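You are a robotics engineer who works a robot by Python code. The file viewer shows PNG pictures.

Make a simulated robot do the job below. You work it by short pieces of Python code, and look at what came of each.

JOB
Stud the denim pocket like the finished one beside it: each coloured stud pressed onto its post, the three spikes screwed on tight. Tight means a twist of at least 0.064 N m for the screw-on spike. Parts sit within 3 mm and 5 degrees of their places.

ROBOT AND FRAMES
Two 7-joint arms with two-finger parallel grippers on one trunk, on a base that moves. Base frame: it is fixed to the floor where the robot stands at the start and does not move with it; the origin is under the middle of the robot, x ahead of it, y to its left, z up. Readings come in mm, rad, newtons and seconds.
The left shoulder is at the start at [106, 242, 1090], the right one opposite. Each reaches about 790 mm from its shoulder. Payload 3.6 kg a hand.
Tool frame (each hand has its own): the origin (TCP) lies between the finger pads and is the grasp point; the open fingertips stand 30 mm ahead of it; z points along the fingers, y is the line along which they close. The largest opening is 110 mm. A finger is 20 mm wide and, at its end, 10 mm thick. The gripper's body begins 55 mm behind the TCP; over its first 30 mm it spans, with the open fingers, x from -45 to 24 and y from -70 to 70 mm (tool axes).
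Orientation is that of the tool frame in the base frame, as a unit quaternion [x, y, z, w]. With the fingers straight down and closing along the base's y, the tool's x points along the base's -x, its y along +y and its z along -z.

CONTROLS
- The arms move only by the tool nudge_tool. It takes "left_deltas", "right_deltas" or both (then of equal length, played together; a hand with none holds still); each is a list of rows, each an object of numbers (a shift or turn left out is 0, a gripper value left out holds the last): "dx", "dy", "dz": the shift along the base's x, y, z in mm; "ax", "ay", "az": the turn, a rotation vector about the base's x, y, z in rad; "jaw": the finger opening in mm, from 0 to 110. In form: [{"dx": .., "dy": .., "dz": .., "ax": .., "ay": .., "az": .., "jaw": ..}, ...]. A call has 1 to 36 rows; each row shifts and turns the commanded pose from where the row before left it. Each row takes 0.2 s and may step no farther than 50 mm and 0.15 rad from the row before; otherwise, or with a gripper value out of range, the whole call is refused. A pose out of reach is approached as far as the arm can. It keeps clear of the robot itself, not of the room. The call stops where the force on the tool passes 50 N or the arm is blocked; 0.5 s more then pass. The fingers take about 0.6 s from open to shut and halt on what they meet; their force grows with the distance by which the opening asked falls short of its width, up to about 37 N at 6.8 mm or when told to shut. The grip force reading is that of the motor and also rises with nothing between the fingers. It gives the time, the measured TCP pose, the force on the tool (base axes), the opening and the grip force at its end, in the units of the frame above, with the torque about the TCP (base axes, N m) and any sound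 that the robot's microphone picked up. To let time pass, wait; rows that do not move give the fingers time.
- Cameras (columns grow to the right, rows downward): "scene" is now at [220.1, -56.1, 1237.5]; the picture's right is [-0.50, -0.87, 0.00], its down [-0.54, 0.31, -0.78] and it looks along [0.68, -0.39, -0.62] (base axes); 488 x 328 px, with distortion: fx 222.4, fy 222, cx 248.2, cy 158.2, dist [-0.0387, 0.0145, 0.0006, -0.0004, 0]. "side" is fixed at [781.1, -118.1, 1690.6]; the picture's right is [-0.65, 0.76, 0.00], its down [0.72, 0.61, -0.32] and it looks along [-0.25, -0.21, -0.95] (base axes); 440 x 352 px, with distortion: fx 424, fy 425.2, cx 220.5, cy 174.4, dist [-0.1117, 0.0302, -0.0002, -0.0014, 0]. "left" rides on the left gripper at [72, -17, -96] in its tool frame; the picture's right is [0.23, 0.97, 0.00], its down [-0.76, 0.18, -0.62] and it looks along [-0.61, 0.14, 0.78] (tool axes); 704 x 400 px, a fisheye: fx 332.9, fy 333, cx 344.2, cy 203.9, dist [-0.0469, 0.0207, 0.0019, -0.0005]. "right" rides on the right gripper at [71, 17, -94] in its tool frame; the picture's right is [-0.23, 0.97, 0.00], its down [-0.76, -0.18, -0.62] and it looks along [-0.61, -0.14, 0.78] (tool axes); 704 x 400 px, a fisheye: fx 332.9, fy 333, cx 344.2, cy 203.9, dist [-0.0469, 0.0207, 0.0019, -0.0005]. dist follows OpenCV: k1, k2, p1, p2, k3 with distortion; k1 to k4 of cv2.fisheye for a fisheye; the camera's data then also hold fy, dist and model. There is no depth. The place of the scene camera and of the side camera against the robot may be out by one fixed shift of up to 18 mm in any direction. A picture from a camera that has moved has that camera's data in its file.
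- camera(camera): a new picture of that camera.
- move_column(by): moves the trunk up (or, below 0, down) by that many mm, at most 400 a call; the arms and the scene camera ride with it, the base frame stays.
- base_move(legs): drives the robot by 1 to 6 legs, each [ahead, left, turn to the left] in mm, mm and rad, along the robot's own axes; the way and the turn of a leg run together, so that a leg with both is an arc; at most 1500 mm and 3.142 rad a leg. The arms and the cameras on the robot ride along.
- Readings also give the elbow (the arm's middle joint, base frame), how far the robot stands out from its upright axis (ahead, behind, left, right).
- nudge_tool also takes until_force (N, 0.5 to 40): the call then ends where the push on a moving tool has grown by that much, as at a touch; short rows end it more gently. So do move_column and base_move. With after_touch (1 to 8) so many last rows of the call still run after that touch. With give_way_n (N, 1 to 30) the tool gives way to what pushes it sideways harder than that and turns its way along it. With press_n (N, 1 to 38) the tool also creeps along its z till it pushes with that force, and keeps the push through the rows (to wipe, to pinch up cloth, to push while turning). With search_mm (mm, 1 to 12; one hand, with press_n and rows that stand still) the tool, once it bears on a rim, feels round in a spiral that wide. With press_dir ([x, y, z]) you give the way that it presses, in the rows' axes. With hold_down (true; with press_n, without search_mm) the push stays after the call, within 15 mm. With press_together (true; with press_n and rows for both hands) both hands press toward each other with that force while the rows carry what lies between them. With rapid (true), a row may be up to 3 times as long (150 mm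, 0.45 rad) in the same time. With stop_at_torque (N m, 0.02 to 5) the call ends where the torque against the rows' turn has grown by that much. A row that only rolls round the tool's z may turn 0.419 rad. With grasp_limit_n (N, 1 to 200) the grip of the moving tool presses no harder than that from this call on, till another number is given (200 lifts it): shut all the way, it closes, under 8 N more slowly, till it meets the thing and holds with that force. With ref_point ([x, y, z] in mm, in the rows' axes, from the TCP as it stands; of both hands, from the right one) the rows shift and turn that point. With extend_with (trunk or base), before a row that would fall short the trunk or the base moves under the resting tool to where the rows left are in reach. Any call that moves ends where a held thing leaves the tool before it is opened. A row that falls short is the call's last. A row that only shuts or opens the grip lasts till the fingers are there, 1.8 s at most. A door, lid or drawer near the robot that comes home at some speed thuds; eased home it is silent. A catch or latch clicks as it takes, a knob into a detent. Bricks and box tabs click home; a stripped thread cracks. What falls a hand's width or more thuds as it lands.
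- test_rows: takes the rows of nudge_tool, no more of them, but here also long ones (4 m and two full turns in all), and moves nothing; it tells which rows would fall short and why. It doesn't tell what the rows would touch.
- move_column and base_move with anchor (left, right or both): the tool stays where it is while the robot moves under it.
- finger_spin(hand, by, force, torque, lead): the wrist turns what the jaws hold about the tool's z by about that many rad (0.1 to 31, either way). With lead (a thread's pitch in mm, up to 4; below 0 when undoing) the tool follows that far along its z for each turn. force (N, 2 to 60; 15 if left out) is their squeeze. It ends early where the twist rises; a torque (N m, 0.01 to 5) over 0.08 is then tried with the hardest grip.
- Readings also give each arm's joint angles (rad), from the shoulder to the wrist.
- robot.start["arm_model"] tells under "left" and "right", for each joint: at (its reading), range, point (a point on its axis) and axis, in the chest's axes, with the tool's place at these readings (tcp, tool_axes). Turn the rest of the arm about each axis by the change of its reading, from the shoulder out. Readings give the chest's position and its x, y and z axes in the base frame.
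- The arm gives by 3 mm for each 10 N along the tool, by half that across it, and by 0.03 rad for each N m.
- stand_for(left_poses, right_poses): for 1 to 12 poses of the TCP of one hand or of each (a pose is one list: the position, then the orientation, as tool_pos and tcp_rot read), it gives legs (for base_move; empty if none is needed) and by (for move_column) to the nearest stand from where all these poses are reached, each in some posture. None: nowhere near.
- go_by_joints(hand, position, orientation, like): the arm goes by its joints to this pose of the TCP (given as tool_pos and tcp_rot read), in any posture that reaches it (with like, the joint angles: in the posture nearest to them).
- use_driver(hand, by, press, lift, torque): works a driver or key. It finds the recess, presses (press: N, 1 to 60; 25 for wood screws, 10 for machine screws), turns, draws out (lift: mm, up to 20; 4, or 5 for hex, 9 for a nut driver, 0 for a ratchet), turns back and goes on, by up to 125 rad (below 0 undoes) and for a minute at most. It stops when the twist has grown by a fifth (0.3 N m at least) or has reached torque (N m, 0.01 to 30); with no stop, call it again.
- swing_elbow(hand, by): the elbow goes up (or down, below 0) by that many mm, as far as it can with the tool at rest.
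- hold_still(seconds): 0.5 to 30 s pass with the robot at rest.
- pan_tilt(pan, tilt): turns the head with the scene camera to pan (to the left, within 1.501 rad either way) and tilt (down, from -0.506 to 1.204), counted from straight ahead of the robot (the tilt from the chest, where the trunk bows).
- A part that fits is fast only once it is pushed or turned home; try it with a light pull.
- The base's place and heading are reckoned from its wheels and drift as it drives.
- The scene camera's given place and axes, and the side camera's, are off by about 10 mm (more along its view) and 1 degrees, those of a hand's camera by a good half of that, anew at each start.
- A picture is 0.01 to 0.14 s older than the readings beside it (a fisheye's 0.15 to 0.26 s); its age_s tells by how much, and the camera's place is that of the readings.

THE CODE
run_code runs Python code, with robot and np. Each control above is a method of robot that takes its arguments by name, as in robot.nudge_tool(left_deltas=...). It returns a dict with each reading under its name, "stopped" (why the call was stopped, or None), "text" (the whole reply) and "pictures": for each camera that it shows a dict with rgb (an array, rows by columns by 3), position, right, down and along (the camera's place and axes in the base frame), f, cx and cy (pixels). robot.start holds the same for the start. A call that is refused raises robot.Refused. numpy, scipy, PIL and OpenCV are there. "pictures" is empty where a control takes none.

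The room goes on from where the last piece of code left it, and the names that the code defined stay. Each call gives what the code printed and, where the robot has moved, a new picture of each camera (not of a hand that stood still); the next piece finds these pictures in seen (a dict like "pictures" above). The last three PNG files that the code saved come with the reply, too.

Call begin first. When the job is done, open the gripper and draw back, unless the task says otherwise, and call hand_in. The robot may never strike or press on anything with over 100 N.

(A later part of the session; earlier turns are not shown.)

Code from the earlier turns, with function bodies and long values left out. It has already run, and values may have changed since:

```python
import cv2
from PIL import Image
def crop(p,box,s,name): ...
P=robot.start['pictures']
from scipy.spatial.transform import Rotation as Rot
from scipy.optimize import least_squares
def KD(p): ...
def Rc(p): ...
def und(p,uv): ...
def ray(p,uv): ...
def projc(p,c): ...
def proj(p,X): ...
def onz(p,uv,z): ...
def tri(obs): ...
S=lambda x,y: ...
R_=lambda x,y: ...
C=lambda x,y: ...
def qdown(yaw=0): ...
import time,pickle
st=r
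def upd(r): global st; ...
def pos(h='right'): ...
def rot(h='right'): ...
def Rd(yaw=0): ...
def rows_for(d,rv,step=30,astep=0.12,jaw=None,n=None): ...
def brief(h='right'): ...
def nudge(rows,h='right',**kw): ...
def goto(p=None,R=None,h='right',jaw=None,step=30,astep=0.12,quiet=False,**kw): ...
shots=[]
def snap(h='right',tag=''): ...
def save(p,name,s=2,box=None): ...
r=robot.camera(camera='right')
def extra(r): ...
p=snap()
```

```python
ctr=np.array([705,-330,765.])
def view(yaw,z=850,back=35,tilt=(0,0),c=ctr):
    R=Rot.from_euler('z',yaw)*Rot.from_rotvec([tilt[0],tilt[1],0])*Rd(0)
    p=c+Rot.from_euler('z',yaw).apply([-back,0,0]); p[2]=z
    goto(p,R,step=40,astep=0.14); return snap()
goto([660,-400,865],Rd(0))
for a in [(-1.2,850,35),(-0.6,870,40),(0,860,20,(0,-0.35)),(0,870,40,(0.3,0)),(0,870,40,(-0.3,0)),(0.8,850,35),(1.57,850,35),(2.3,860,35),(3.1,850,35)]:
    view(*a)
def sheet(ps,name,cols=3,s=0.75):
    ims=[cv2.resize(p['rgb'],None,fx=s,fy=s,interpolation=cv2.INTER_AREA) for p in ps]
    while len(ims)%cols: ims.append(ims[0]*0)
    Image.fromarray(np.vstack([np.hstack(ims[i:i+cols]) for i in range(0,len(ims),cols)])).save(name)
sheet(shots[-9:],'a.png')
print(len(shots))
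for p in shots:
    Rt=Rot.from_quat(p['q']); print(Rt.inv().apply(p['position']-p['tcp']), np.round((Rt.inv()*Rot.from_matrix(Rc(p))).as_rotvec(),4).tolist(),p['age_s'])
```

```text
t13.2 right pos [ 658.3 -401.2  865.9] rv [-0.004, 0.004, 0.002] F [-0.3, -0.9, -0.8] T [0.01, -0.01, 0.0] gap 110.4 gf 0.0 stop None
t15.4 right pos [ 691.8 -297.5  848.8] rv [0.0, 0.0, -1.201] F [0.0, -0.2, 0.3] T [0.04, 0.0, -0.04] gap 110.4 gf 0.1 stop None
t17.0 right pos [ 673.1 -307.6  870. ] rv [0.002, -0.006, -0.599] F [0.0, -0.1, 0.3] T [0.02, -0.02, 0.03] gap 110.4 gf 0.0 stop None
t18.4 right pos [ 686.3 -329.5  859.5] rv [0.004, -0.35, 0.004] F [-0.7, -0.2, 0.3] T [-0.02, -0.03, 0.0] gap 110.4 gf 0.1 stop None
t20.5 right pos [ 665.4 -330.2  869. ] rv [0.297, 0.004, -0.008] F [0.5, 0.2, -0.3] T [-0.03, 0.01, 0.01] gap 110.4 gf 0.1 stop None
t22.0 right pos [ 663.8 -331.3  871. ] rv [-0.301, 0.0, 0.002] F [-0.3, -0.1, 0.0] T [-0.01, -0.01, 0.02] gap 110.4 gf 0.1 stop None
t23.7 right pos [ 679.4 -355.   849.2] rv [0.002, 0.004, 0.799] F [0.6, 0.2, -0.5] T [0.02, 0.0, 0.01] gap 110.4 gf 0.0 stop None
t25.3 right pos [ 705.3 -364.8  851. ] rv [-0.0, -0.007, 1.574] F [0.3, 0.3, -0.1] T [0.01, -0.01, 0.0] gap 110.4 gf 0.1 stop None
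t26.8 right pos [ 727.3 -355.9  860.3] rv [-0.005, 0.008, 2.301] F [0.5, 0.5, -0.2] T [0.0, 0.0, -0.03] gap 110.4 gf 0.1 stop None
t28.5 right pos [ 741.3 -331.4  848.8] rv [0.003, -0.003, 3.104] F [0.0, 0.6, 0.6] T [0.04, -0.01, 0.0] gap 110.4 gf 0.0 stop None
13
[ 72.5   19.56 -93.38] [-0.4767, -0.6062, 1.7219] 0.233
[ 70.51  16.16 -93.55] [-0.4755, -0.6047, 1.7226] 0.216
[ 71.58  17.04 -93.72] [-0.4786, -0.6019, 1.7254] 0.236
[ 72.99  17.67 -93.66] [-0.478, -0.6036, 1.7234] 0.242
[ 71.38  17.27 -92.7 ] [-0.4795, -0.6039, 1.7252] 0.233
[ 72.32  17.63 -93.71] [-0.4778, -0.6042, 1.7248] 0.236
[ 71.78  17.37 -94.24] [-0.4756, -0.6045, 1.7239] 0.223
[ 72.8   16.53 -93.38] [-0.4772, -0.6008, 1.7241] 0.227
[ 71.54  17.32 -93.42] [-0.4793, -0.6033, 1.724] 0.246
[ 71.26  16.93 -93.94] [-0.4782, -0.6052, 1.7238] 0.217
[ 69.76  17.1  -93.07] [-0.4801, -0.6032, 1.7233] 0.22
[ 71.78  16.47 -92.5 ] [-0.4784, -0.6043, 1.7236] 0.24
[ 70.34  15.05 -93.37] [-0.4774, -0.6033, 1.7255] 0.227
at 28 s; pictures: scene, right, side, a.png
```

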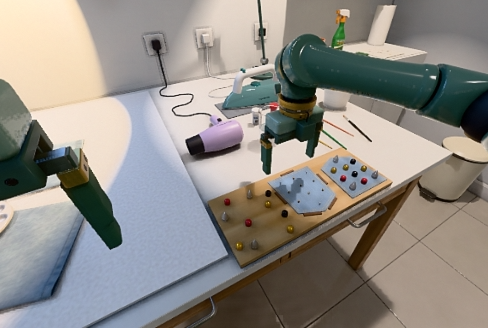

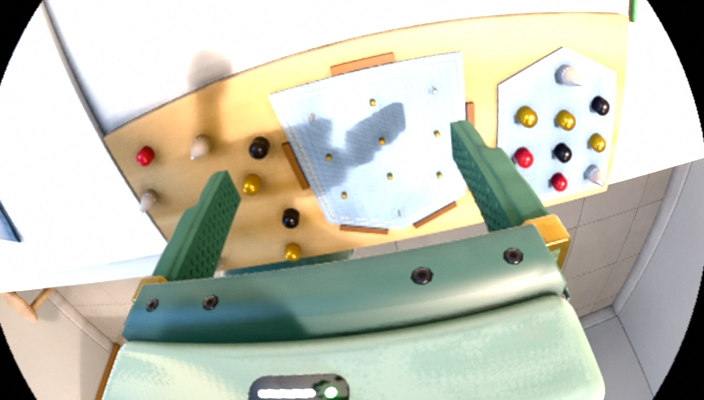

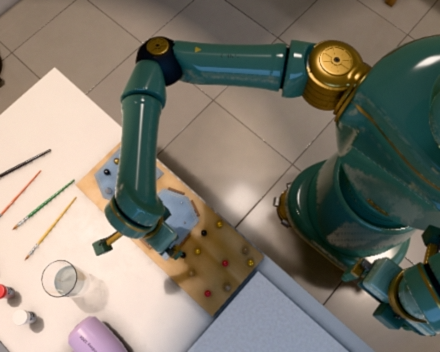

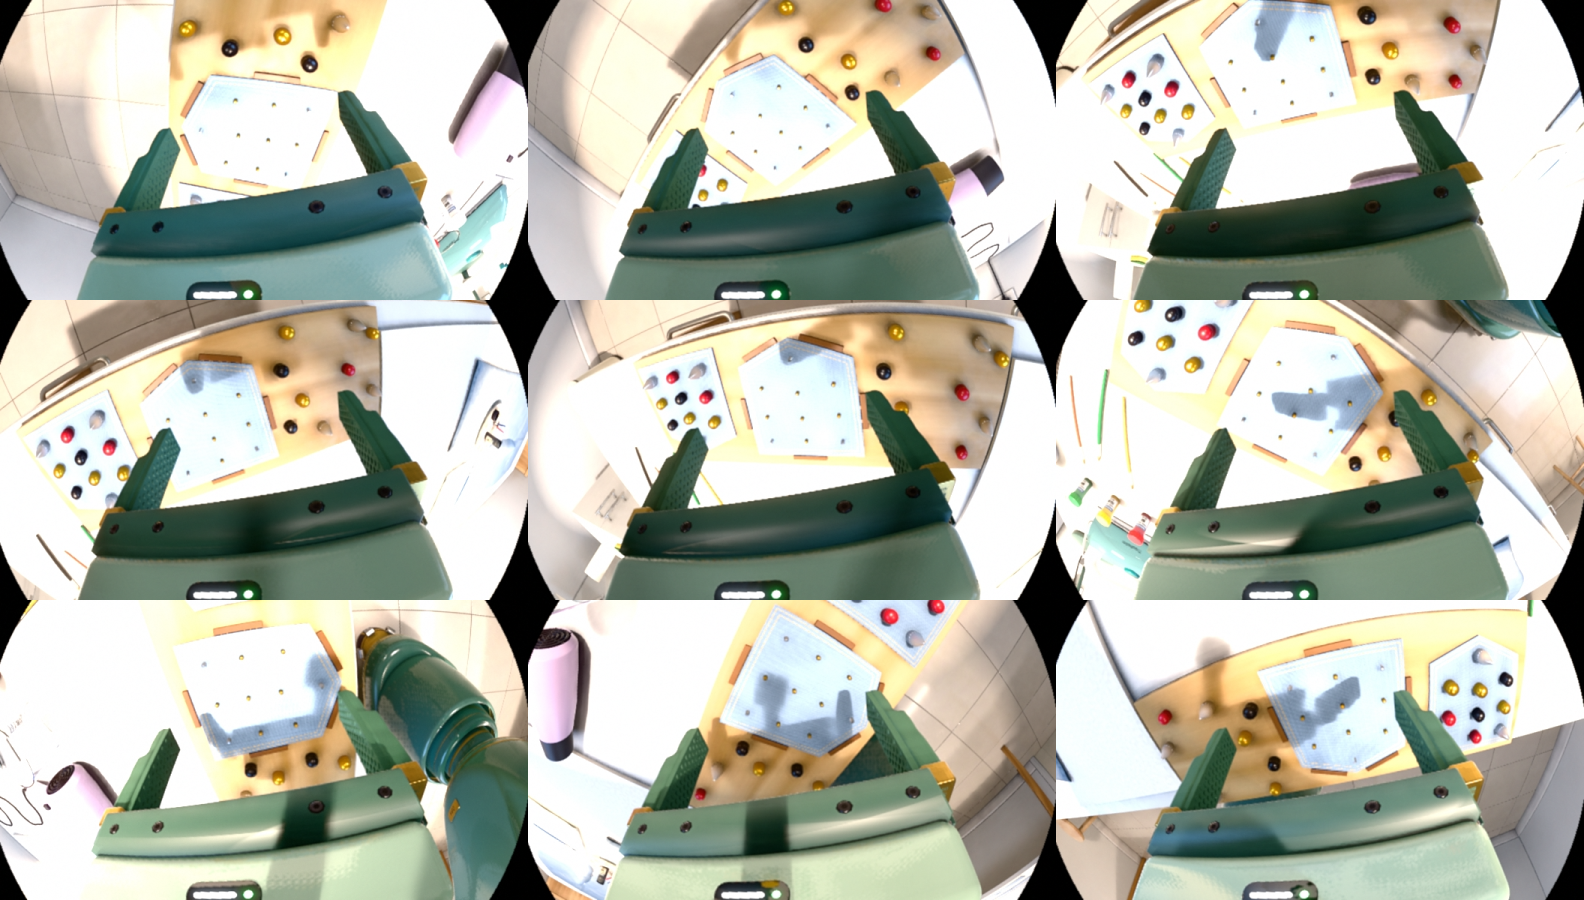

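```python
for i in range(3):
    r=upd(robot.hold_still(seconds=0.5)); p=robot.camera(camera='right')['pictures']['right']
    print(r['right_tool_pos'],r['right_tcp_rot'],p['position'],rot().inv().apply(p['position']-pos()), np.round((rot().inv()*Rot.from_matrix(Rc(p))).as_rotvec(),4).tolist())
A=lambda x,y:(130+(x+.5)/3-.5,(y+.5)/3-.5)
names=['r3m','r3c','r3p','r2m','r2c','r2p','r1c']
uv=[A(481,423),A(655,425),A(820,362),A(513,554),A(680,537),A(845,499),A(701,635)]
X0=onz(shots[1],uv,768); print(X0)
from scipy import ndimage as ndi
def yblobs(p):
    im=p['rgb'].astype(float)
    y=(im[...,0]+im[...,1])/2-im[...,2]
    bg=cv2.medianBlur(np.clip(y+128,0,255).astype(np.uint8),15).astype(float)-128
    d=y-bg
    lab,n=ndi.label((d>25)&(bg<5))
    out=[]
    for i,sl in enumerate(ndi.find_objects(lab)):
        m=lab==i+1
        if 6<=m.sum()<=150:
            m2=ndi.binary_dilation(m,iterations=2)
            # weight: drop of the blue channel against local background
            ring=ndi.binary_dilation(m2,iterations=2)&~m2
            b0=np.median(im[...,2][ring]); w=np.clip(b0-im[...,2],0,0.45*b0)*m2
            yy,xx=np.nonzero(m2); ww=w[yy,xx]
            if ww.sum()>0: out.append((np.sum(xx*ww)/ww.sum(),np.sum(yy*ww)/ww.sum(),m.sum()))
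    return np.array(out)
obs=[]
for i,p in enumerate(shots):
    B=yblobs(p); pr=proj(p,X0); s=[]
    for j,u in enumerate(pr):
        d=np.linalg.norm(B[:,:2]-u,axis=1); k=d.argmin()
        if d[k]<19: obs.append((i,j,B[k,:2])); s.append(np.round(B[k,:2]-u,1).tolist())
        else: s.append(None)
    print(i,s)
```

```text
[741.3, -331.7, 848.7] [1.0, -0.022, 0.0, -0.001] [ 811.  -350.5  942.4] [ 70.46  15.53 -93.73] [-0.4806, -0.6028, 1.7211]
[741.4, -331.7, 848.7] [1.0, -0.022, 0.0, -0.001] [ 811.  -350.6  942.4] [ 70.36  15.63 -93.73] [-0.4805, -0.6029, 1.7217]
[741.4, -331.7, 848.7] [1.0, -0.022, 0.0, -0.001] [ 811.1 -350.6  942.4] [ 70.46  15.63 -93.73] [-0.4805, -0.6029, 1.7217]
[[ 674.01 -386.61  768.  ]
 [ 682.2  -355.35  768.  ]
 [ 675.89 -323.41  768.  ]
 [ 704.04 -389.64  768.  ]
 [ 707.8  -356.07  768.  ]
 [ 706.15 -322.57  768.  ]
 [ 733.58 -356.9   768.  ]]
0 [[2.5, 7.6], [3.8, 7.6], [5.0, 7.0], [2.7, 8.6], [3.8, 8.5], [5.0, 8.4], [3.9, 9.1]]
1 [[0.1, -0.2], [0.1, -0.4], [0.1, 0.1], [0.1, 0.1], [-0.1, 0.0], [0.1, -0.0], [-0.1, 0.1]]
2 [[12.7, -4.2], [15.6, -4.4], None, [12.6, -2.4], None, None, None]
3 [None, [-18.5, 0.1], [-16.1, -0.5], None, [-17.6, 1.1], [-15.1, 0.5], [-17.5, 2.9]]
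4 [[-0.6, -10.1], [1.0, -12.6], [2.6, -15.4], [0.4, -9.1], [2.2, -11.5], [3.6, -14.4], [2.7, -10.5]]
5 [[2.2, -2.0], [3.7, -3.4], [5.0, -4.7], [3.1, -1.2], [4.2, -2.2], [5.5, -3.5], [4.5, -1.4]]
6 [[5.9, 11.8], [4.4, 9.6], [3.9, 9.1], [7.5, 11.0], [6.3, 9.9], [5.5, 8.5], [7.3, 9.4]]
7 [[2.7, -1.4], [3.5, -1.5], [4.2, -1.3], None, [3.2, -0.8], [3.8, -0.9], [2.9, -0.5]]
8 [[-3.5, 3.3], [-2.0, 2.6], [-0.8, 2.3], [-3.2, 4.3], [-2.1, 3.6], [-0.8, 3.0], [-2.0, 4.0]]
9 [[-3.6, 7.1], [-1.3, 6.1], [-0.8, 2.9], [-0.0, 7.8], [0.5, 4.5], [1.8, 3.7], [3.0, 5.5]]
10 [[-13.7, 6.8], [-11.5, 7.2], [-10.1, 6.7], [-13.1, 9.2], [-11.1, 8.2], [-9.4, 7.7], [-9.9, 9.1]]
11 [[-17.1, -5.3], [-15.8, -1.8], [-13.0, -0.4], None, [-18.4, -0.2], [-15.7, 2.3], None]
12 [[15.6, 3.7], None, [-17.5, -6.9], None, None, None, None]
at 30 s; pictures: scene, side
```

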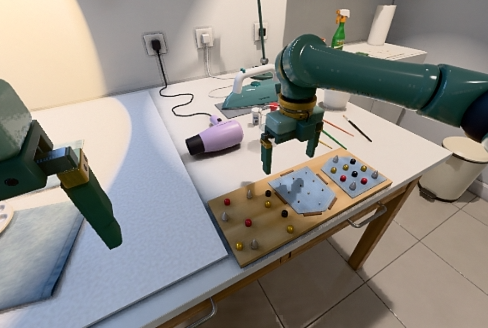

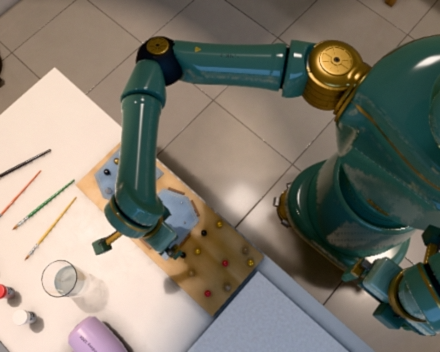

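```python
camT=np.mean([Rot.from_quat(p['q']).inv().apply(p['position']-p['tcp']) for p in shots],axis=0)
camR=Rot.from_matrix(np.array([(Rot.from_quat(p['q']).inv()*Rot.from_matrix(Rc(p))).as_matrix() for p in shots])).mean()
print(camT,camR.as_rotvec())
def campose(p,c,mode='cam'):
    if mode=='cam': R=Rot.from_matrix(Rc(p)); t=p['position']
    else:
        Rt=Rot.from_quat(p['q']); R=Rt*camR; t=p['tcp']+Rt.apply(camT)
    return R*Rot.from_rotvec(c[3:6]), t+R.apply(c[:3])
def pj(p,c,X,mode='cam'):
    R,t=campose(p,c,mode); return projc(p,R.inv().apply(np.array(X).reshape(-1,3)-t))
def ba(obs,X,mode,c0=np.zeros(6)):
    idx={}
    for i,j,u in obs: idx.setdefault(i,[]).append((j,u))
    def f(v):
        c=v[:6]*[1,1,1,.01,.01,.01];XX=v[6:].reshape(-1,3)
        return np.concatenate([(pj(shots[i],c,XX[[j for j,u in L]],mode)-np.array([u for j,u in L])).ravel() for i,L in idx.items()])
    s=least_squares(f,np.r_[c0/[1,1,1,.01,.01,.01],X.ravel()],loss='soft_l1')
    return s.x[:6]*[1,1,1,.01,.01,.01],s.x[6:].reshape(-1,3),s.fun,s
c,X,res,s=ba([o for o in obs if o[0]<11],X0,'cam')
obs=[]
for i,p in enumerate(shots):
    B=yblobs(p); pr=pj(p,c,X)
    for j,u in enumerate(pr):
        d=np.linalg.norm(B[:,:2]-u,axis=1); k=d.argmin()
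        if d[k]<7: obs.append((i,j,B[k,:2]))
for mode in ('tcp','cam'):
    c,X,res,s=ba(obs,X0,mode); print(mode,np.round(c,4).tolist(),'rms',res.std()); print(X)
    rr=res.reshape(-1,2); I=np.array([o[0] for o in obs])
    for i in range(len(shots)): print(i,(I==i).sum(),rr[I==i].mean(0),rr[I==i].std(0))
```

```text
[ 71.58  17.08 -93.43] [-0.48 -0.6   1.72]
tcp [1.0012, 13.6829, -22.5693, 0.0315, 0.0096, 0.0012] rms 1.665335004075596
[[ 676.28 -388.47  768.48]
 [ 684.76 -352.64  769.11]
 [ 677.56 -316.73  769.14]
 [ 710.38 -390.7   768.17]
 [ 713.57 -353.02  769.2 ]
 [ 711.17 -315.29  769.74]
 [ 742.61 -353.39  769.18]]
0 7 [-1.05 -1.27] [0.56 0.44]
1 7 [-1.4   1.32] [0.74 0.48]
2 4 [-0.25 -0.08] [0.45 0.45]
3 6 [-0.6 -0.8] [1.08 0.34]
4 7 [1.51 2.36] [1.26 0.9 ]
5 7 [ 0.77 -0.53] [0.42 0.3 ]
6 7 [ 1.54 -2.21] [1.36 1.32]
7 6 [ 3.56 -1.82] [0.41 0.38]
8 7 [0.77 0.82] [0.82 0.19]
9 7 [-2.81  1.19] [1.33 1.48]
10 7 [ 0.04 -0.35] [0.33 0.26]
11 7 [-0.65 -0.25] [1.17 1.28]
12 7 [-0.16  1.68] [0.32 0.42]
cam [3.7912, 10.8124, -22.7487, 0.0205, -0.0002, 0.0036] rms 1.6780347054385834
[[ 675.43 -387.19  768.92]
 [ 684.4  -351.58  769.07]
 [ 677.58 -315.61  768.88]
 [ 709.46 -389.66  769.07]
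 [ 713.36 -352.41  768.88]
 [ 711.24 -314.54  769.45]
 [ 741.94 -352.76  769.66]]
0 7 [-2.82 -0.79] [0.55 0.38]
1 7 [ 0.24 -0.28] [0.57 0.36]
2 4 [0.39 0.57] [0.37 0.32]
3 6 [-0.13  0.12] [0.95 0.32]
4 7 [0.01 1.82] [1.2  0.71]
5 7 [ 0.39 -0.66] [0.37 0.21]
6 7 [ 1.54 -1.95] [1.29 1.22]
7 6 [ 4.77 -0.26] [0.32 0.19]
8 7 [0.5  0.28] [0.64 0.11]
9 7 [-2.19  0.95] [1.42 1.34]
10 7 [-1.44 -1.15] [0.4  0.24]
11 7 [-0.69  1.79] [1.38 1.48]
12 7 [0.6  0.99] [0.39 0.48]
at 30 s; pictures: none, as the robot has not moved
```

```python
def tool2px(p,c,Xt):
    R=camR*Rot.from_rotvec(c[3:6]); t=camT+camR.apply(c[:3])
    return projc(p,R.inv().apply(np.array(Xt,float).reshape(-1,3)-t))
tips=[(10,55,30),(-10,55,30),(10,-55,30),(-10,-55,30)]
print(tool2px(shots[1],np.zeros(6),tips)); print(tool2px(shots[1],c,tips))
print('seen',A(963,368),A(968,470),A(290,513),A(331,598))
idx={}
for i,j,u in obs: idx.setdefault(i,[]).append((j,u))
def f2(v,mode):
    c=v[:6]*[1,1,1,.01,.01,.01];XX=v[9:].reshape(-1,3)
    out=[]
    for i,L in idx.items():
        p=dict(shots[i]); p['f']*=1+v[6]/100; p['fy']*=1+v[6]/100; p['dist']=p['dist']+[v[7]/100,0,0,0]
        out.append((pj(p,c,XX[[j for j,u in L]],mode)-np.array([u for j,u in L])).ravel())
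    return np.concatenate(out+[[v[8]]])
for mode in ('tcp','cam'):
    s=least_squares(f2,np.r_[np.zeros(9),X.ravel()],args=(mode,)); print(mode,s.x[:9],s.fun.std()); print(s.x[9:].reshape(-1,3))
for i in range(len(shots)): print(i,shots[i]['position'],shots[i]['f'],shots[i]['dist'],shots[i]['model'])
```

```text
[[466.08 115.91]
 [467.81 155.85]
 [222.03 166.27]
 [238.71 199.72]]
[[440.94 112.07]
 [444.41 147.21]
 [231.22 157.79]
 [245.09 187.78]]
seen (450.6666666666667, 122.33333333333333) (452.3333333333333, 156.33333333333334) (226.33333333333331, 170.66666666666666) (240.0, 199.0)
tcp [  0.93  12.6  -20.36   2.88   1.     0.24  -0.82   0.29   0.  ] 1.6475263823934216
[[ 676.26 -388.47  767.9 ]
 [ 684.75 -352.69  768.31]
 [ 677.41 -316.73  768.38]
 [ 710.1  -390.66  768.02]
 [ 713.62 -353.08  768.32]
 [ 711.15 -315.18  768.89]
 [ 742.24 -353.36  768.88]]
cam [  3.94   9.08 -29.41   1.74  -0.12   0.23   3.06  -0.53  -0.  ] 1.6297705202686996
[[ 675.65 -387.78  766.43]
 [ 684.34 -351.97  766.73]
 [ 677.16 -315.85  766.56]
 [ 709.81 -390.16  766.97]
 [ 713.36 -352.52  766.89]
 [ 711.09 -314.5   767.26]
 [ 742.06 -352.99  767.61]]
0 [ 618.6 -336.8  993.3] 332.9 [-0.05  0.02  0.   -0.  ] fisheye
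1 [ 597.6 -338.3  931.6] 332.9 [-0.05  0.02  0.   -0.  ] fisheye
2 [ 598.2 -202.4  934.2] 332.9 [-0.05  0.02  0.   -0.  ] fisheye
3 [ 589.1 -471.7  939.7] 332.9 [-0.05  0.02  0.   -0.  ] fisheye
4 [ 682.1 -224.7  941.5] 332.9 [-0.05  0.02  0.   -0.  ] fisheye
5 [ 622.7 -252.3  963.4] 332.9 [-0.05  0.02  0.   -0.  ] fisheye
6 [ 586.5 -312.8  923.5] 332.9 [-0.05  0.02  0.   -0.  ] fisheye
7 [ 593.  -341.2  963.5] 332.9 [-0.05  0.02  0.   -0.  ] fisheye
8 [ 592.2 -287.2  955.1] 332.9 [-0.05  0.02  0.   -0.  ] fisheye
9 [ 618.  -394.3  943.4] 332.9 [-0.05  0.02  0.   -0.  ] fisheye
10 [ 688.  -435.   943.7] 332.9 [-0.05  0.02  0.   -0.  ] fisheye
11 [ 762.8 -419.7  953.3] 332.9 [-0.05  0.02  0.   -0.  ] fisheye
12 [ 811.2 -349.3  942. ] 332.9 [-0.05  0.02  0.   -0.  ] fisheye
at 30 s; pictures: none, as the robot has not moved
```

```python
for i in (4,6,9,11,7):
    L=idx[i]; print(i,np.round(pj(shots[i],c,X[[j for j,u in L]])-np.array([u for j,u in L]),1).tolist())
def f3(v):
    XX=v[:21].reshape(-1,3); out=[]
    for i,L in idx.items():
        cc=v[21+6*i:27+6*i]
        out.append((pj(shots[i],cc*[1,1,1,.01,.01,.01],XX[[j for j,u in L]])-np.array([u for j,u in L])).ravel())
    return np.concatenate(out+[v[21:]*0.01])
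s=least_squares(f3,np.r_[X.ravel(),np.zeros(6*len(shots))]); print(s.fun[:2*len(obs)].std()); print(s.x[:21].reshape(-1,3)); print(s.x[21:].reshape(-1,6))
ims=[]
for i in (4,6,9,11):
    im=cv2.resize(shots[i]['rgb'],None,fx=4,fy=4,interpolation=cv2.INTER_CUBIC)
    U=np.array([u for j,u in idx[i]])
    for u in U: cv2.circle(im,tuple(np.round((u+.5)*4-.5).astype(int).tolist()),2,(255,0,0),-1)
    m=(U.mean(0)*4).astype(int); ims.append(np.pad(im,((300,300),(300,300),(0,0)))[m[1]:m[1]+600,m[0]:m[0]+600])
Image.fromarray(np.vstack([np.hstack(ims[:2]),np.hstack(ims[2:])])).save('a.png')
```

```text
4 [[1.3, 2.7], [-0.2, 2.4], [-1.4, 2.6], [1.9, 1.2], [-0.1, 1.4], [-1.7, 1.7], [0.2, 0.6]]
6 [[1.5, -3.9], [3.2, -1.7], [3.6, -0.5], [0.5, -3.3], [0.8, -2.2], [1.4, -0.4], [-0.2, -1.7]]
9 [[0.3, -0.8], [-1.3, 0.0], [-2.2, 3.0], [-1.5, -0.5], [-2.8, 1.6], [-3.8, 2.3], [-4.0, 1.0]]
11 [[0.0, 4.1], [-1.3, 2.7], [-3.4, 2.1], [1.1, 2.9], [-0.2, 0.9], [-1.5, 0.1], [0.4, -0.3]]
7 [[4.3, -0.2], [4.7, -0.4], [4.7, -0.5], [4.7, -0.2], [4.8, -0.3], [5.4, 0.1]]
0.16481704670864
[[ 679.95 -387.18  756.14]
 [ 687.78 -353.11  755.99]
 [ 680.42 -318.91  755.74]
 [ 712.12 -389.34  756.58]
 [ 715.26 -353.33  756.07]
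 [ 712.6  -317.2   756.18]
 [ 742.5  -353.5   756.63]]
[[ 2.66  2.42  2.79  3.11  0.2  -2.5 ]
 [ 1.54  1.66 -1.43  1.16  1.27 -2.35]
 [-4.18 -1.54  0.57  0.84  0.57 -2.72]
 [ 4.66 -0.04  7.2   0.34  4.17 -1.05]
 [-2.1  -0.33  0.68 -0.01  3.74 -2.9 ]
 [ 2.47 -1.02  1.14  0.71  1.03 -2.12]
 [ 7.73 -1.85 -2.91  2.9  -2.91 -0.05]
 [-1.59  2.82 -0.97  1.68  1.41 -2.24]
 [ 1.13 -0.4   0.24  0.9   3.1  -0.79]
 [ 6.46 -1.94 -2.92 -0.11 -3.42  0.53]
 [ 0.02 -3.12 -3.01  1.18  0.34 -0.57]
 [ 2.62 -4.35 -2.57  0.6  -0.6   2.91]
 [ 4.48  2.85 -4.55  3.46  0.68  0.16]]
at 30 s; pictures: a.png
```

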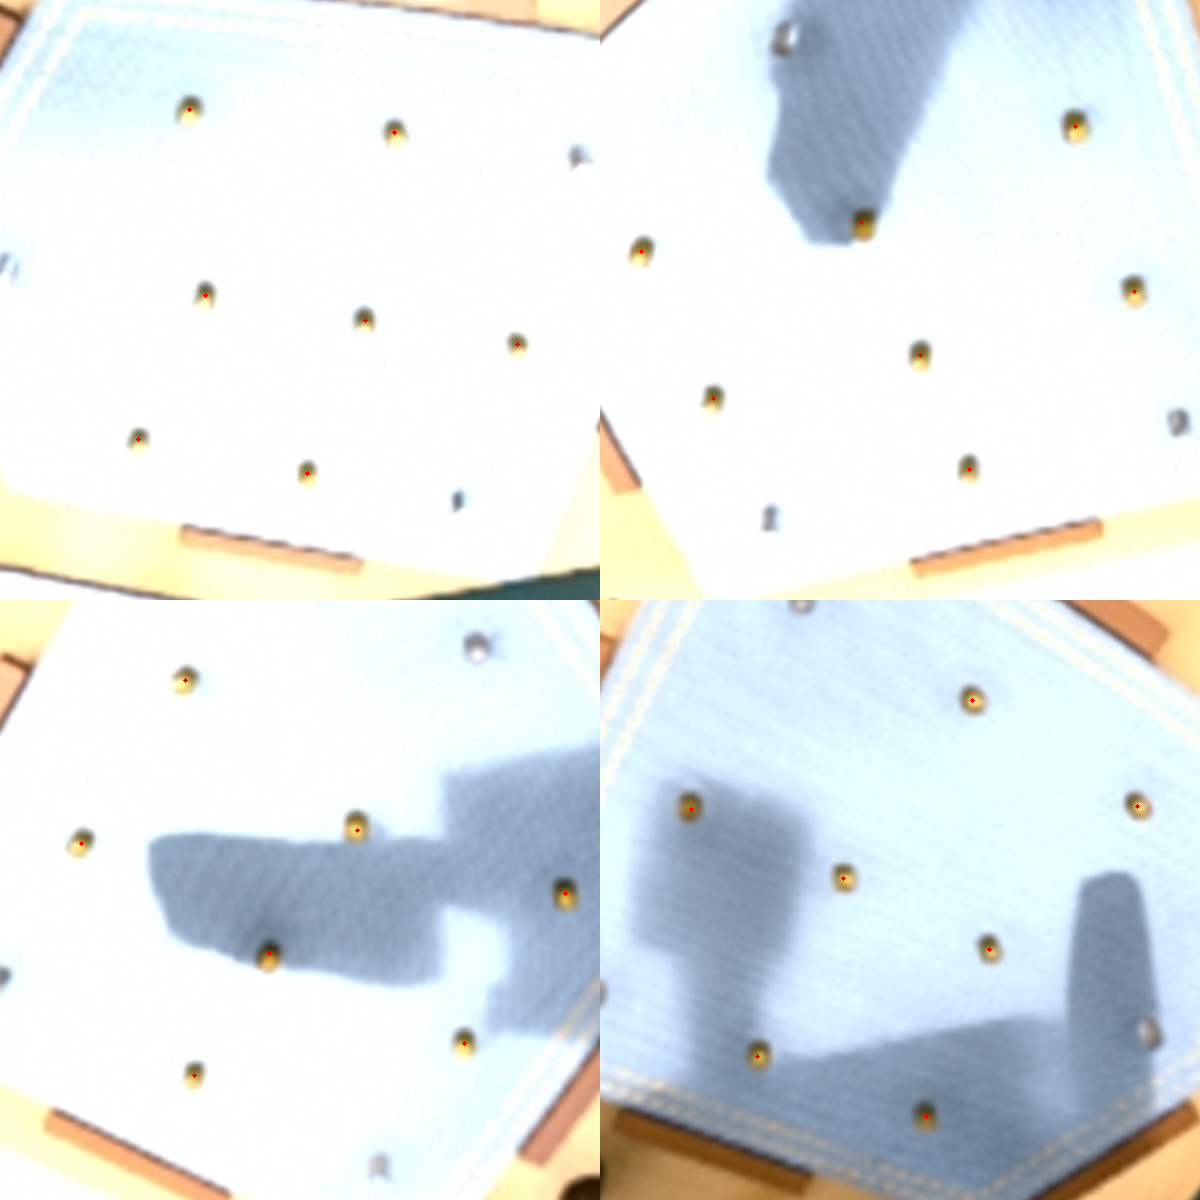

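```python
def posts_px(p,c=c,X=X):
    B=yblobs(p); pr=pj(p,c,X); out=[]
    for u in pr:
        d=np.linalg.norm(B[:,:2]-u,axis=1); k=d.argmin(); out.append(B[k,:2] if d[k]<10 else [np.nan]*2)
    return np.array(out)
p=snap(); print(np.round(posts_px(p)-posts_px(shots[12]),1).tolist()); shots.pop()
p1=view(2.3,860,35); shots.pop()
for k in range(2):
    upd(robot.hold_still(seconds=0.5)); p2=snap(); shots.pop(); brief(); print(p1['position'],p2['position'],np.round(posts_px(p2)-posts_px(p1),1).tolist())
print('vs earlier',p2['position']-shots[11]['position'],np.round(posts_px(p2)-posts_px(shots[11]),1).tolist())
print(np.round(pj(p2,c,X)-posts_px(p2),1).tolist())
```

```text
[[-0.4, 3.3], [-0.5, 2.3], [-0.8, 1.8], [0.4, 3.3], [-0.0, 2.0], [-0.2, 1.4], [1.2, 2.2]]
t31.6 right pos [ 728.3 -356.   860.5] rv [-0.0, -0.008, 2.297] F [-0.1, 0.9, 0.5] T [-0.01, 0.04, 0.0] gap 110.4 gf 0.1 stop None
t32.1 right pos [ 728.5 -356.1  860.3] rv [-0.0, -0.005, 2.299] F [0.2, -0.1, 1.2] T [0.0, 0.03, 0.0] gap 110.4 gf 0.1 stop None
[ 762.4 -419.2  954. ] [ 763.6 -419.3  954.3] [[-0.8, -1.9], [-0.2, -1.1], [0.7, -0.9], [-1.7, -1.2], [-0.7, -0.7], [0.3, -0.2], [-1.0, 0.2]]
t32.6 right pos [ 728.6 -356.   860.3] rv [-0.0, -0.005, 2.299] F [0.6, 0.3, -0.2] T [0.02, 0.02, -0.01] gap 110.4 gf 0.0 stop None
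[ 762.4 -419.2  954. ] [ 763.7 -419.2  954.3] [[-0.7, -1.9], [-0.2, -1.1], [0.7, -0.9], [-1.6, -1.2], [-0.7, -0.7], [0.3, -0.1], [-1.0, 0.2]]
vs earlier [0.9 0.5 1. ] [[2.3, 3.1], [0.5, 1.0], [-1.7, -0.1], [4.4, 1.1], [2.1, -1.0], [-0.2, -1.9], [2.7, -2.5]]
[[-0.0, -1.5], [0.6, -1.1], [0.6, -0.8], [-0.7, -0.7], [0.3, -1.0], [1.3, -1.1], [0.5, -0.6]]
at 33 s; pictures: scene, right, side
```

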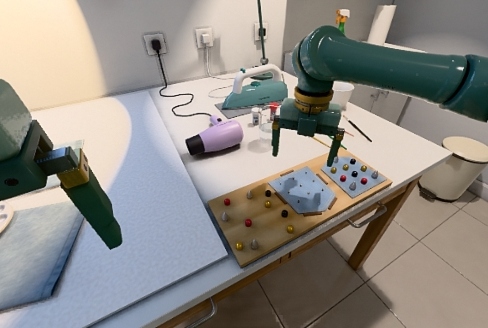

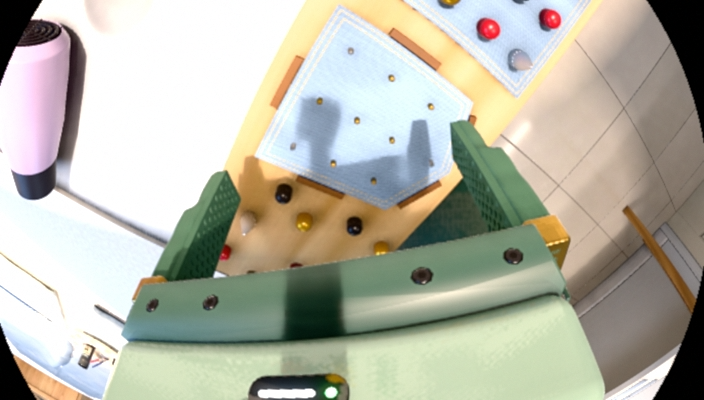

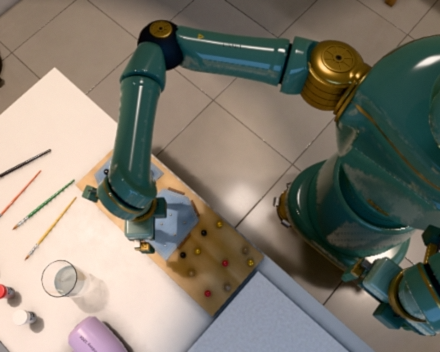

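```python
def snap(h='right',tag='',wait=0.6):
    if wait: upd(robot.hold_still(seconds=wait))
    p=dict(robot.camera(camera=h)['pictures'][h]); p['tag']=tag; p['cam']=h
    if h in('left','right'): p['tcp']=pos(h); p['q']=np.array(st[h+'_tcp_rot']); p['gap']=st[h+'_finger_gap']; p['ja']=st[h+'_joint angles']
    shots.append(p); return p
old=shots; shots=[]
def view(yaw,z=850,back=35,tilt=(0,0),c=ctr):
    R=Rot.from_euler('z',yaw)*Rot.from_rotvec([tilt[0],tilt[1],0])*Rd(0)
    p=np.array(c,float)+Rot.from_euler('z',yaw).apply([-back,0,0]); p[2]=z
    goto(p,R,step=40,astep=0.14,quiet=True); return snap()
c2=[710,-352,765]
for a in [(3.1,840,30),(2.3,830,25),(1.57,830,25),(0.8,830,25),(0,870,40,(-0.3,0)),(0,870,40,(0.3,0)),(0,850,30,(0,-0.35)),(0,860,30,(0,0.25)),(-0.6,830,25),(-1.3,830,25),(0,900,40),(0,825,25)]:
    view(*a,c=c2)
for cc in [(700,-290,0),(690,-230,0),(690,-180,0),(730,-220,0),(700,-420,0),(700,-480,0)]:
    view(0,835,30,c=cc)
brief()
sheet(shots,'a.png',4,0.6)
```

```text
t67.5 right pos [ 670.6 -479.7  834.1] rv [0.002, 0.0, 0.004] F [0.5, -0.4, 0.8] T [-0.02, -0.02, -0.01] gap 110.4 gf 0.0 stop None
at 68 s; pictures: scene, right, side, a.png
```

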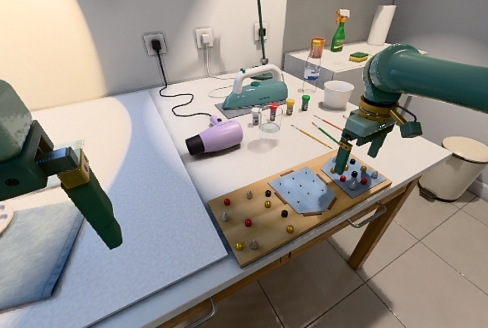

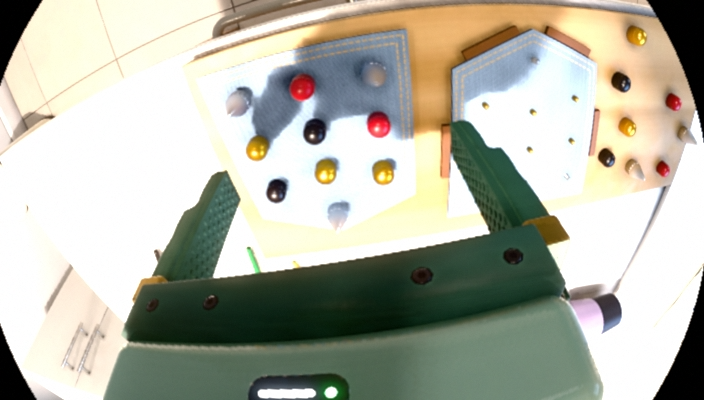

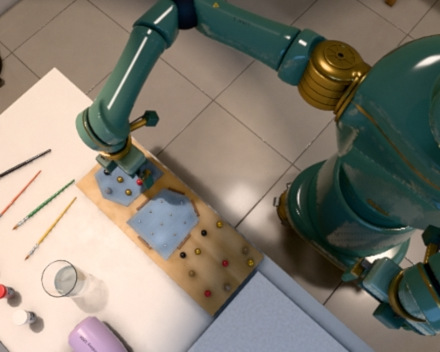

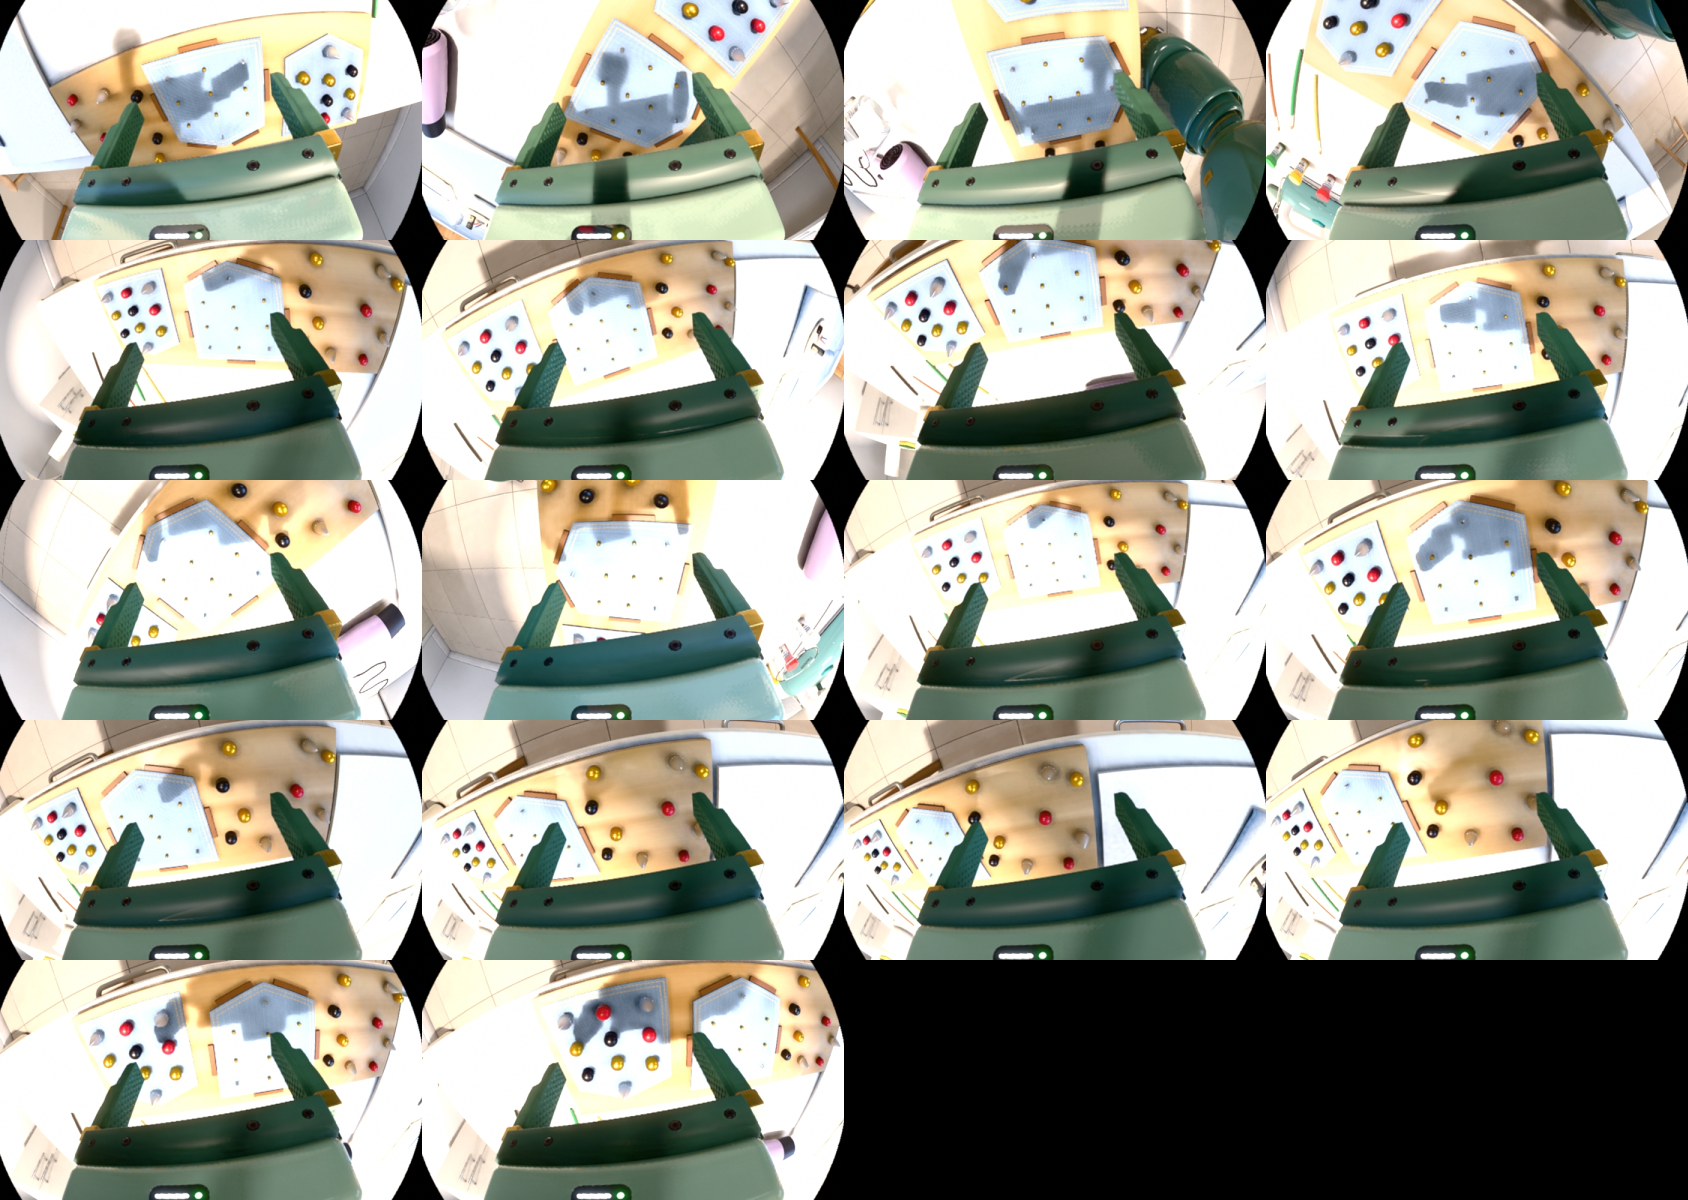

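```python
def collect(c,X,th):
    obs=[]
    for i,p in enumerate(shots):
        B=yblobs(p); pr=pj(p,c,X)
        if len(B)==0: continue
        for j,u in enumerate(pr):
            d=np.linalg.norm(B[:,:2]-u,axis=1); k=d.argmin()
            if d[k]<th: obs.append((i,j,B[k,:2]))
    return obs
camT=np.mean([Rot.from_quat(p['q']).inv().apply(p['position']-p['tcp']) for p in shots],axis=0)
camR=Rot.from_matrix(np.array([(Rot.from_quat(p['q']).inv()*Rot.from_matrix(Rc(p))).as_matrix() for p in shots])).mean()
print(camT,np.std([Rot.from_quat(p['q']).inv().apply(p['position']-p['tcp']) for p in shots],axis=0))
obs=collect(c,X,13); c,X,res,s=ba(obs,X,'cam'); obs=collect(c,X,6)
for mode in ('tcp','cam'):
    c,X,res,s=ba(obs,X,mode); print(mode,np.round(c,4).tolist(),'rms',res.std()); print(X)
    rr=res.reshape(-1,2); I=np.array([o[0] for o in obs])
    for i in sorted(set(I)): print(i,(I==i).sum(),rr[I==i].mean(0),rr[I==i].std(0))
print(tool2px(shots[1],c,tips))
```

```text
[ 71.56  16.78 -93.12] [1.09 0.51 0.93]
tcp [3.7528, 4.0776, -16.3029, 0.0162, -0.0018, 0.001] rms 0.7923881234941687
[[ 674.98 -387.28  759.45]
 [ 684.2  -351.52  759.39]
 [ 677.48 -315.48  759.19]
 [ 708.9  -390.38  759.59]
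 [ 713.05 -352.53  759.54]
 [ 711.54 -314.63  759.19]
 [ 742.   -353.52  759.34]]
0 7 [ 0.37 -1.57] [0.14 0.34]
1 7 [ 0.19 -0.01] [0.31 0.21]
2 7 [0.18 0.5 ] [0.2  0.51]
3 7 [0.72 1.3 ] [0.11 0.6 ]
4 7 [ 0.22 -1.12] [0.15 0.22]
5 7 [-0.46  0.17] [0.28 0.1 ]
6 7 [-0.93  0.6 ] [0.19 0.2 ]
7 7 [-1.2 -0.4] [0.26 0.2 ]
8 7 [ 0.34 -0.03] [0.2  0.14]
9 7 [-0.61 -0.44] [0.25 0.32]
10 7 [0.16 1.07] [0.12 0.14]
11 7 [ 0.87 -0.03] [0.33 0.33]
12 6 [-1.18  0.3 ] [0.12 0.12]
13 4 [-0.44 -0.17] [0.11 0.12]
14 5 [-0.34 -1.19] [0.08 0.2 ]
15 6 [2.06 0.48] [0.25 0.41]
16 6 [-0.26 -0.01] [0.26 0.2 ]
17 5 [ 0.42 -0.1 ] [0.19 0.23]
cam [2.7964, 5.2932, -16.8329, 0.0226, 0.0041, 0.0036] rms 0.833842308245871
[[ 674.89 -386.69  758.71]
 [ 684.12 -350.82  758.81]
 [ 677.37 -314.59  758.71]
 [ 708.89 -389.77  758.7 ]
 [ 713.07 -351.78  759.07]
 [ 711.52 -313.71  758.47]
 [ 742.13 -352.7   758.86]]
0 7 [-0.79  0.23] [0.17 0.34]
1 7 [-0.54 -0.1 ] [0.34 0.35]
2 7 [-0.03 -0.38] [0.37 0.51]
3 7 [ 1.02 -0.65] [0.16 0.71]
4 7 [0.12 0.24] [0.13 0.22]
5 7 [-0.16 -0.29] [0.37 0.14]
6 7 [-0.1   0.23] [0.37 0.15]
7 7 [1.14 0.  ] [0.17 0.27]
8 7 [0.82 0.81] [0.19 0.28]
9 7 [0.18 1.05] [0.21 0.27]
10 7 [-1.06 -0.3 ] [0.14 0.17]
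11 7 [-0.43  0.84] [0.18 0.25]
12 6 [-0.92 -2.19] [0.11 0.4 ]
13 4 [-0.05  0.96] [0.08 0.08]
14 5 [-0.    0.62] [0.23 0.25]
15 6 [ 1.11 -1.93] [0.33 0.53]
16 6 [-0.75 -0.55] [0.4  0.14]
17 5 [ 1.03 -0.18] [0.4  0.16]
[[446.08 120.66]
 [449.04 156.86]
 [227.36 167.45]
 [242.01 198.16]]
at 68 s; pictures: none, as the robot has not moved
```

```python
def nompose(p):
    R1=Rot.from_matrix(Rc(p)); Rt=Rot.from_quat(p['q']); R2=Rt*camR
    R=R1*Rot.from_rotvec(0.5*(R1.inv()*R2).as_rotvec())
    t=0.5*(p['position']+p['tcp']+Rt.apply(camT))
    return R,t
def truepose(p,c,e=np.zeros(6)):
    R,t=nompose(p); R2=R*Rot.from_rotvec(c[3:6]); t2=t+R.apply(c[:3])
    # e: shift, and turn about the TCP
    dR=Rot.from_rotvec(e[3:]); return dR*R2, p['tcp']+dR.apply(t2-p['tcp'])+e[:3]
def pjt(p,X,R=None,t=None):
    if R is None: R,t=p['R'],p['t']
    return projc(p,R.inv().apply(np.array(X,float).reshape(-1,3)-t))
idx={}
for i,j,u in obs: idx.setdefault(i,[]).append((j,u))
n=len(shots); sc=np.array([1,1,1,.01,.01,.01]); se=np.array([.5,.5,.5,.002,.002,.002])
def f4(v):
    cc=v[:6]*sc; XX=v[6:27].reshape(-1,3); out=[]
    for i,L in idx.items():
        R,t=truepose(shots[i],cc,v[27+6*i:33+6*i]*se)
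        out.append((pjt(shots[i],XX[[j for j,u in L]],R,t)-np.array([u for j,u in L])).ravel()/0.2)
    return np.concatenate(out+[v[27:],v[:6]/[6,6,15,1.5,1.5,1.5]])
s=least_squares(f4,np.r_[c/sc,X.ravel(),np.zeros(6*n)],loss='soft_l1',f_scale=2)
c=s.x[:6]*sc; X=s.x[6:27].reshape(-1,3); E=s.x[27:].reshape(-1,6)*se
cov=np.linalg.inv(s.jac.T@s.jac); print(np.round(c,4).tolist(),np.sqrt(np.diag(cov))[:9]); print(X); print(s.fun[:2*len(obs)].std()*0.2, np.round(E.std(0),4).tolist())
for i,p in enumerate(shots): p['R'],p['t']=truepose(p,c,E[i])
print(tool2px(shots[1],c,tips)); print('cam in tool',camT+camR.apply(c[:3]))
# low slanted view of the loose parts
goto([640,-300,850],Rd(0),quiet=True)
print(robot.test_rows(right_deltas=[{'ay':-0.8,'dx':10,'dy':80}])['text'])
save(shots[13],'a.png',4,(250,50,560,260)); save(shots[12],'b.png',4,(120,50,430,260))
```

```text
[3.3667, 2.6796, -16.605, 0.0109, 0.0006, 0.0026] [0.41 0.72 0.81 0.19 0.18 0.18 0.22 0.22 0.97]
[[ 674.9  -387.02  759.  ]
 [ 684.13 -351.28  758.98]
 [ 677.4  -315.14  758.81]
 [ 708.94 -390.21  759.05]
 [ 713.05 -352.29  759.2 ]
 [ 711.55 -314.25  758.79]
 [ 742.08 -353.3   759.18]]
0.19709996215122294 [0.3304, 0.3169, 0.3581, 0.0011, 0.0007, 0.0014]
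[[446.71 122.15]
 [449.55 158.27]
 [227.17 168.69]
 [242.03 199.15]]
cam in tool [  78.84   21.92 -107.77]
right hand would fall short: row 1 (row 1: joint 4 at its end (1 is at the shoulder); short by 39.0 mm and 0.384 rad; the last pose is in reach with the trunk moved by 100.0 mm; with extend_with the robot looks for a place from which the rows are in reach)
at 69 s; pictures: scene, right, side, a.png, b.png
```

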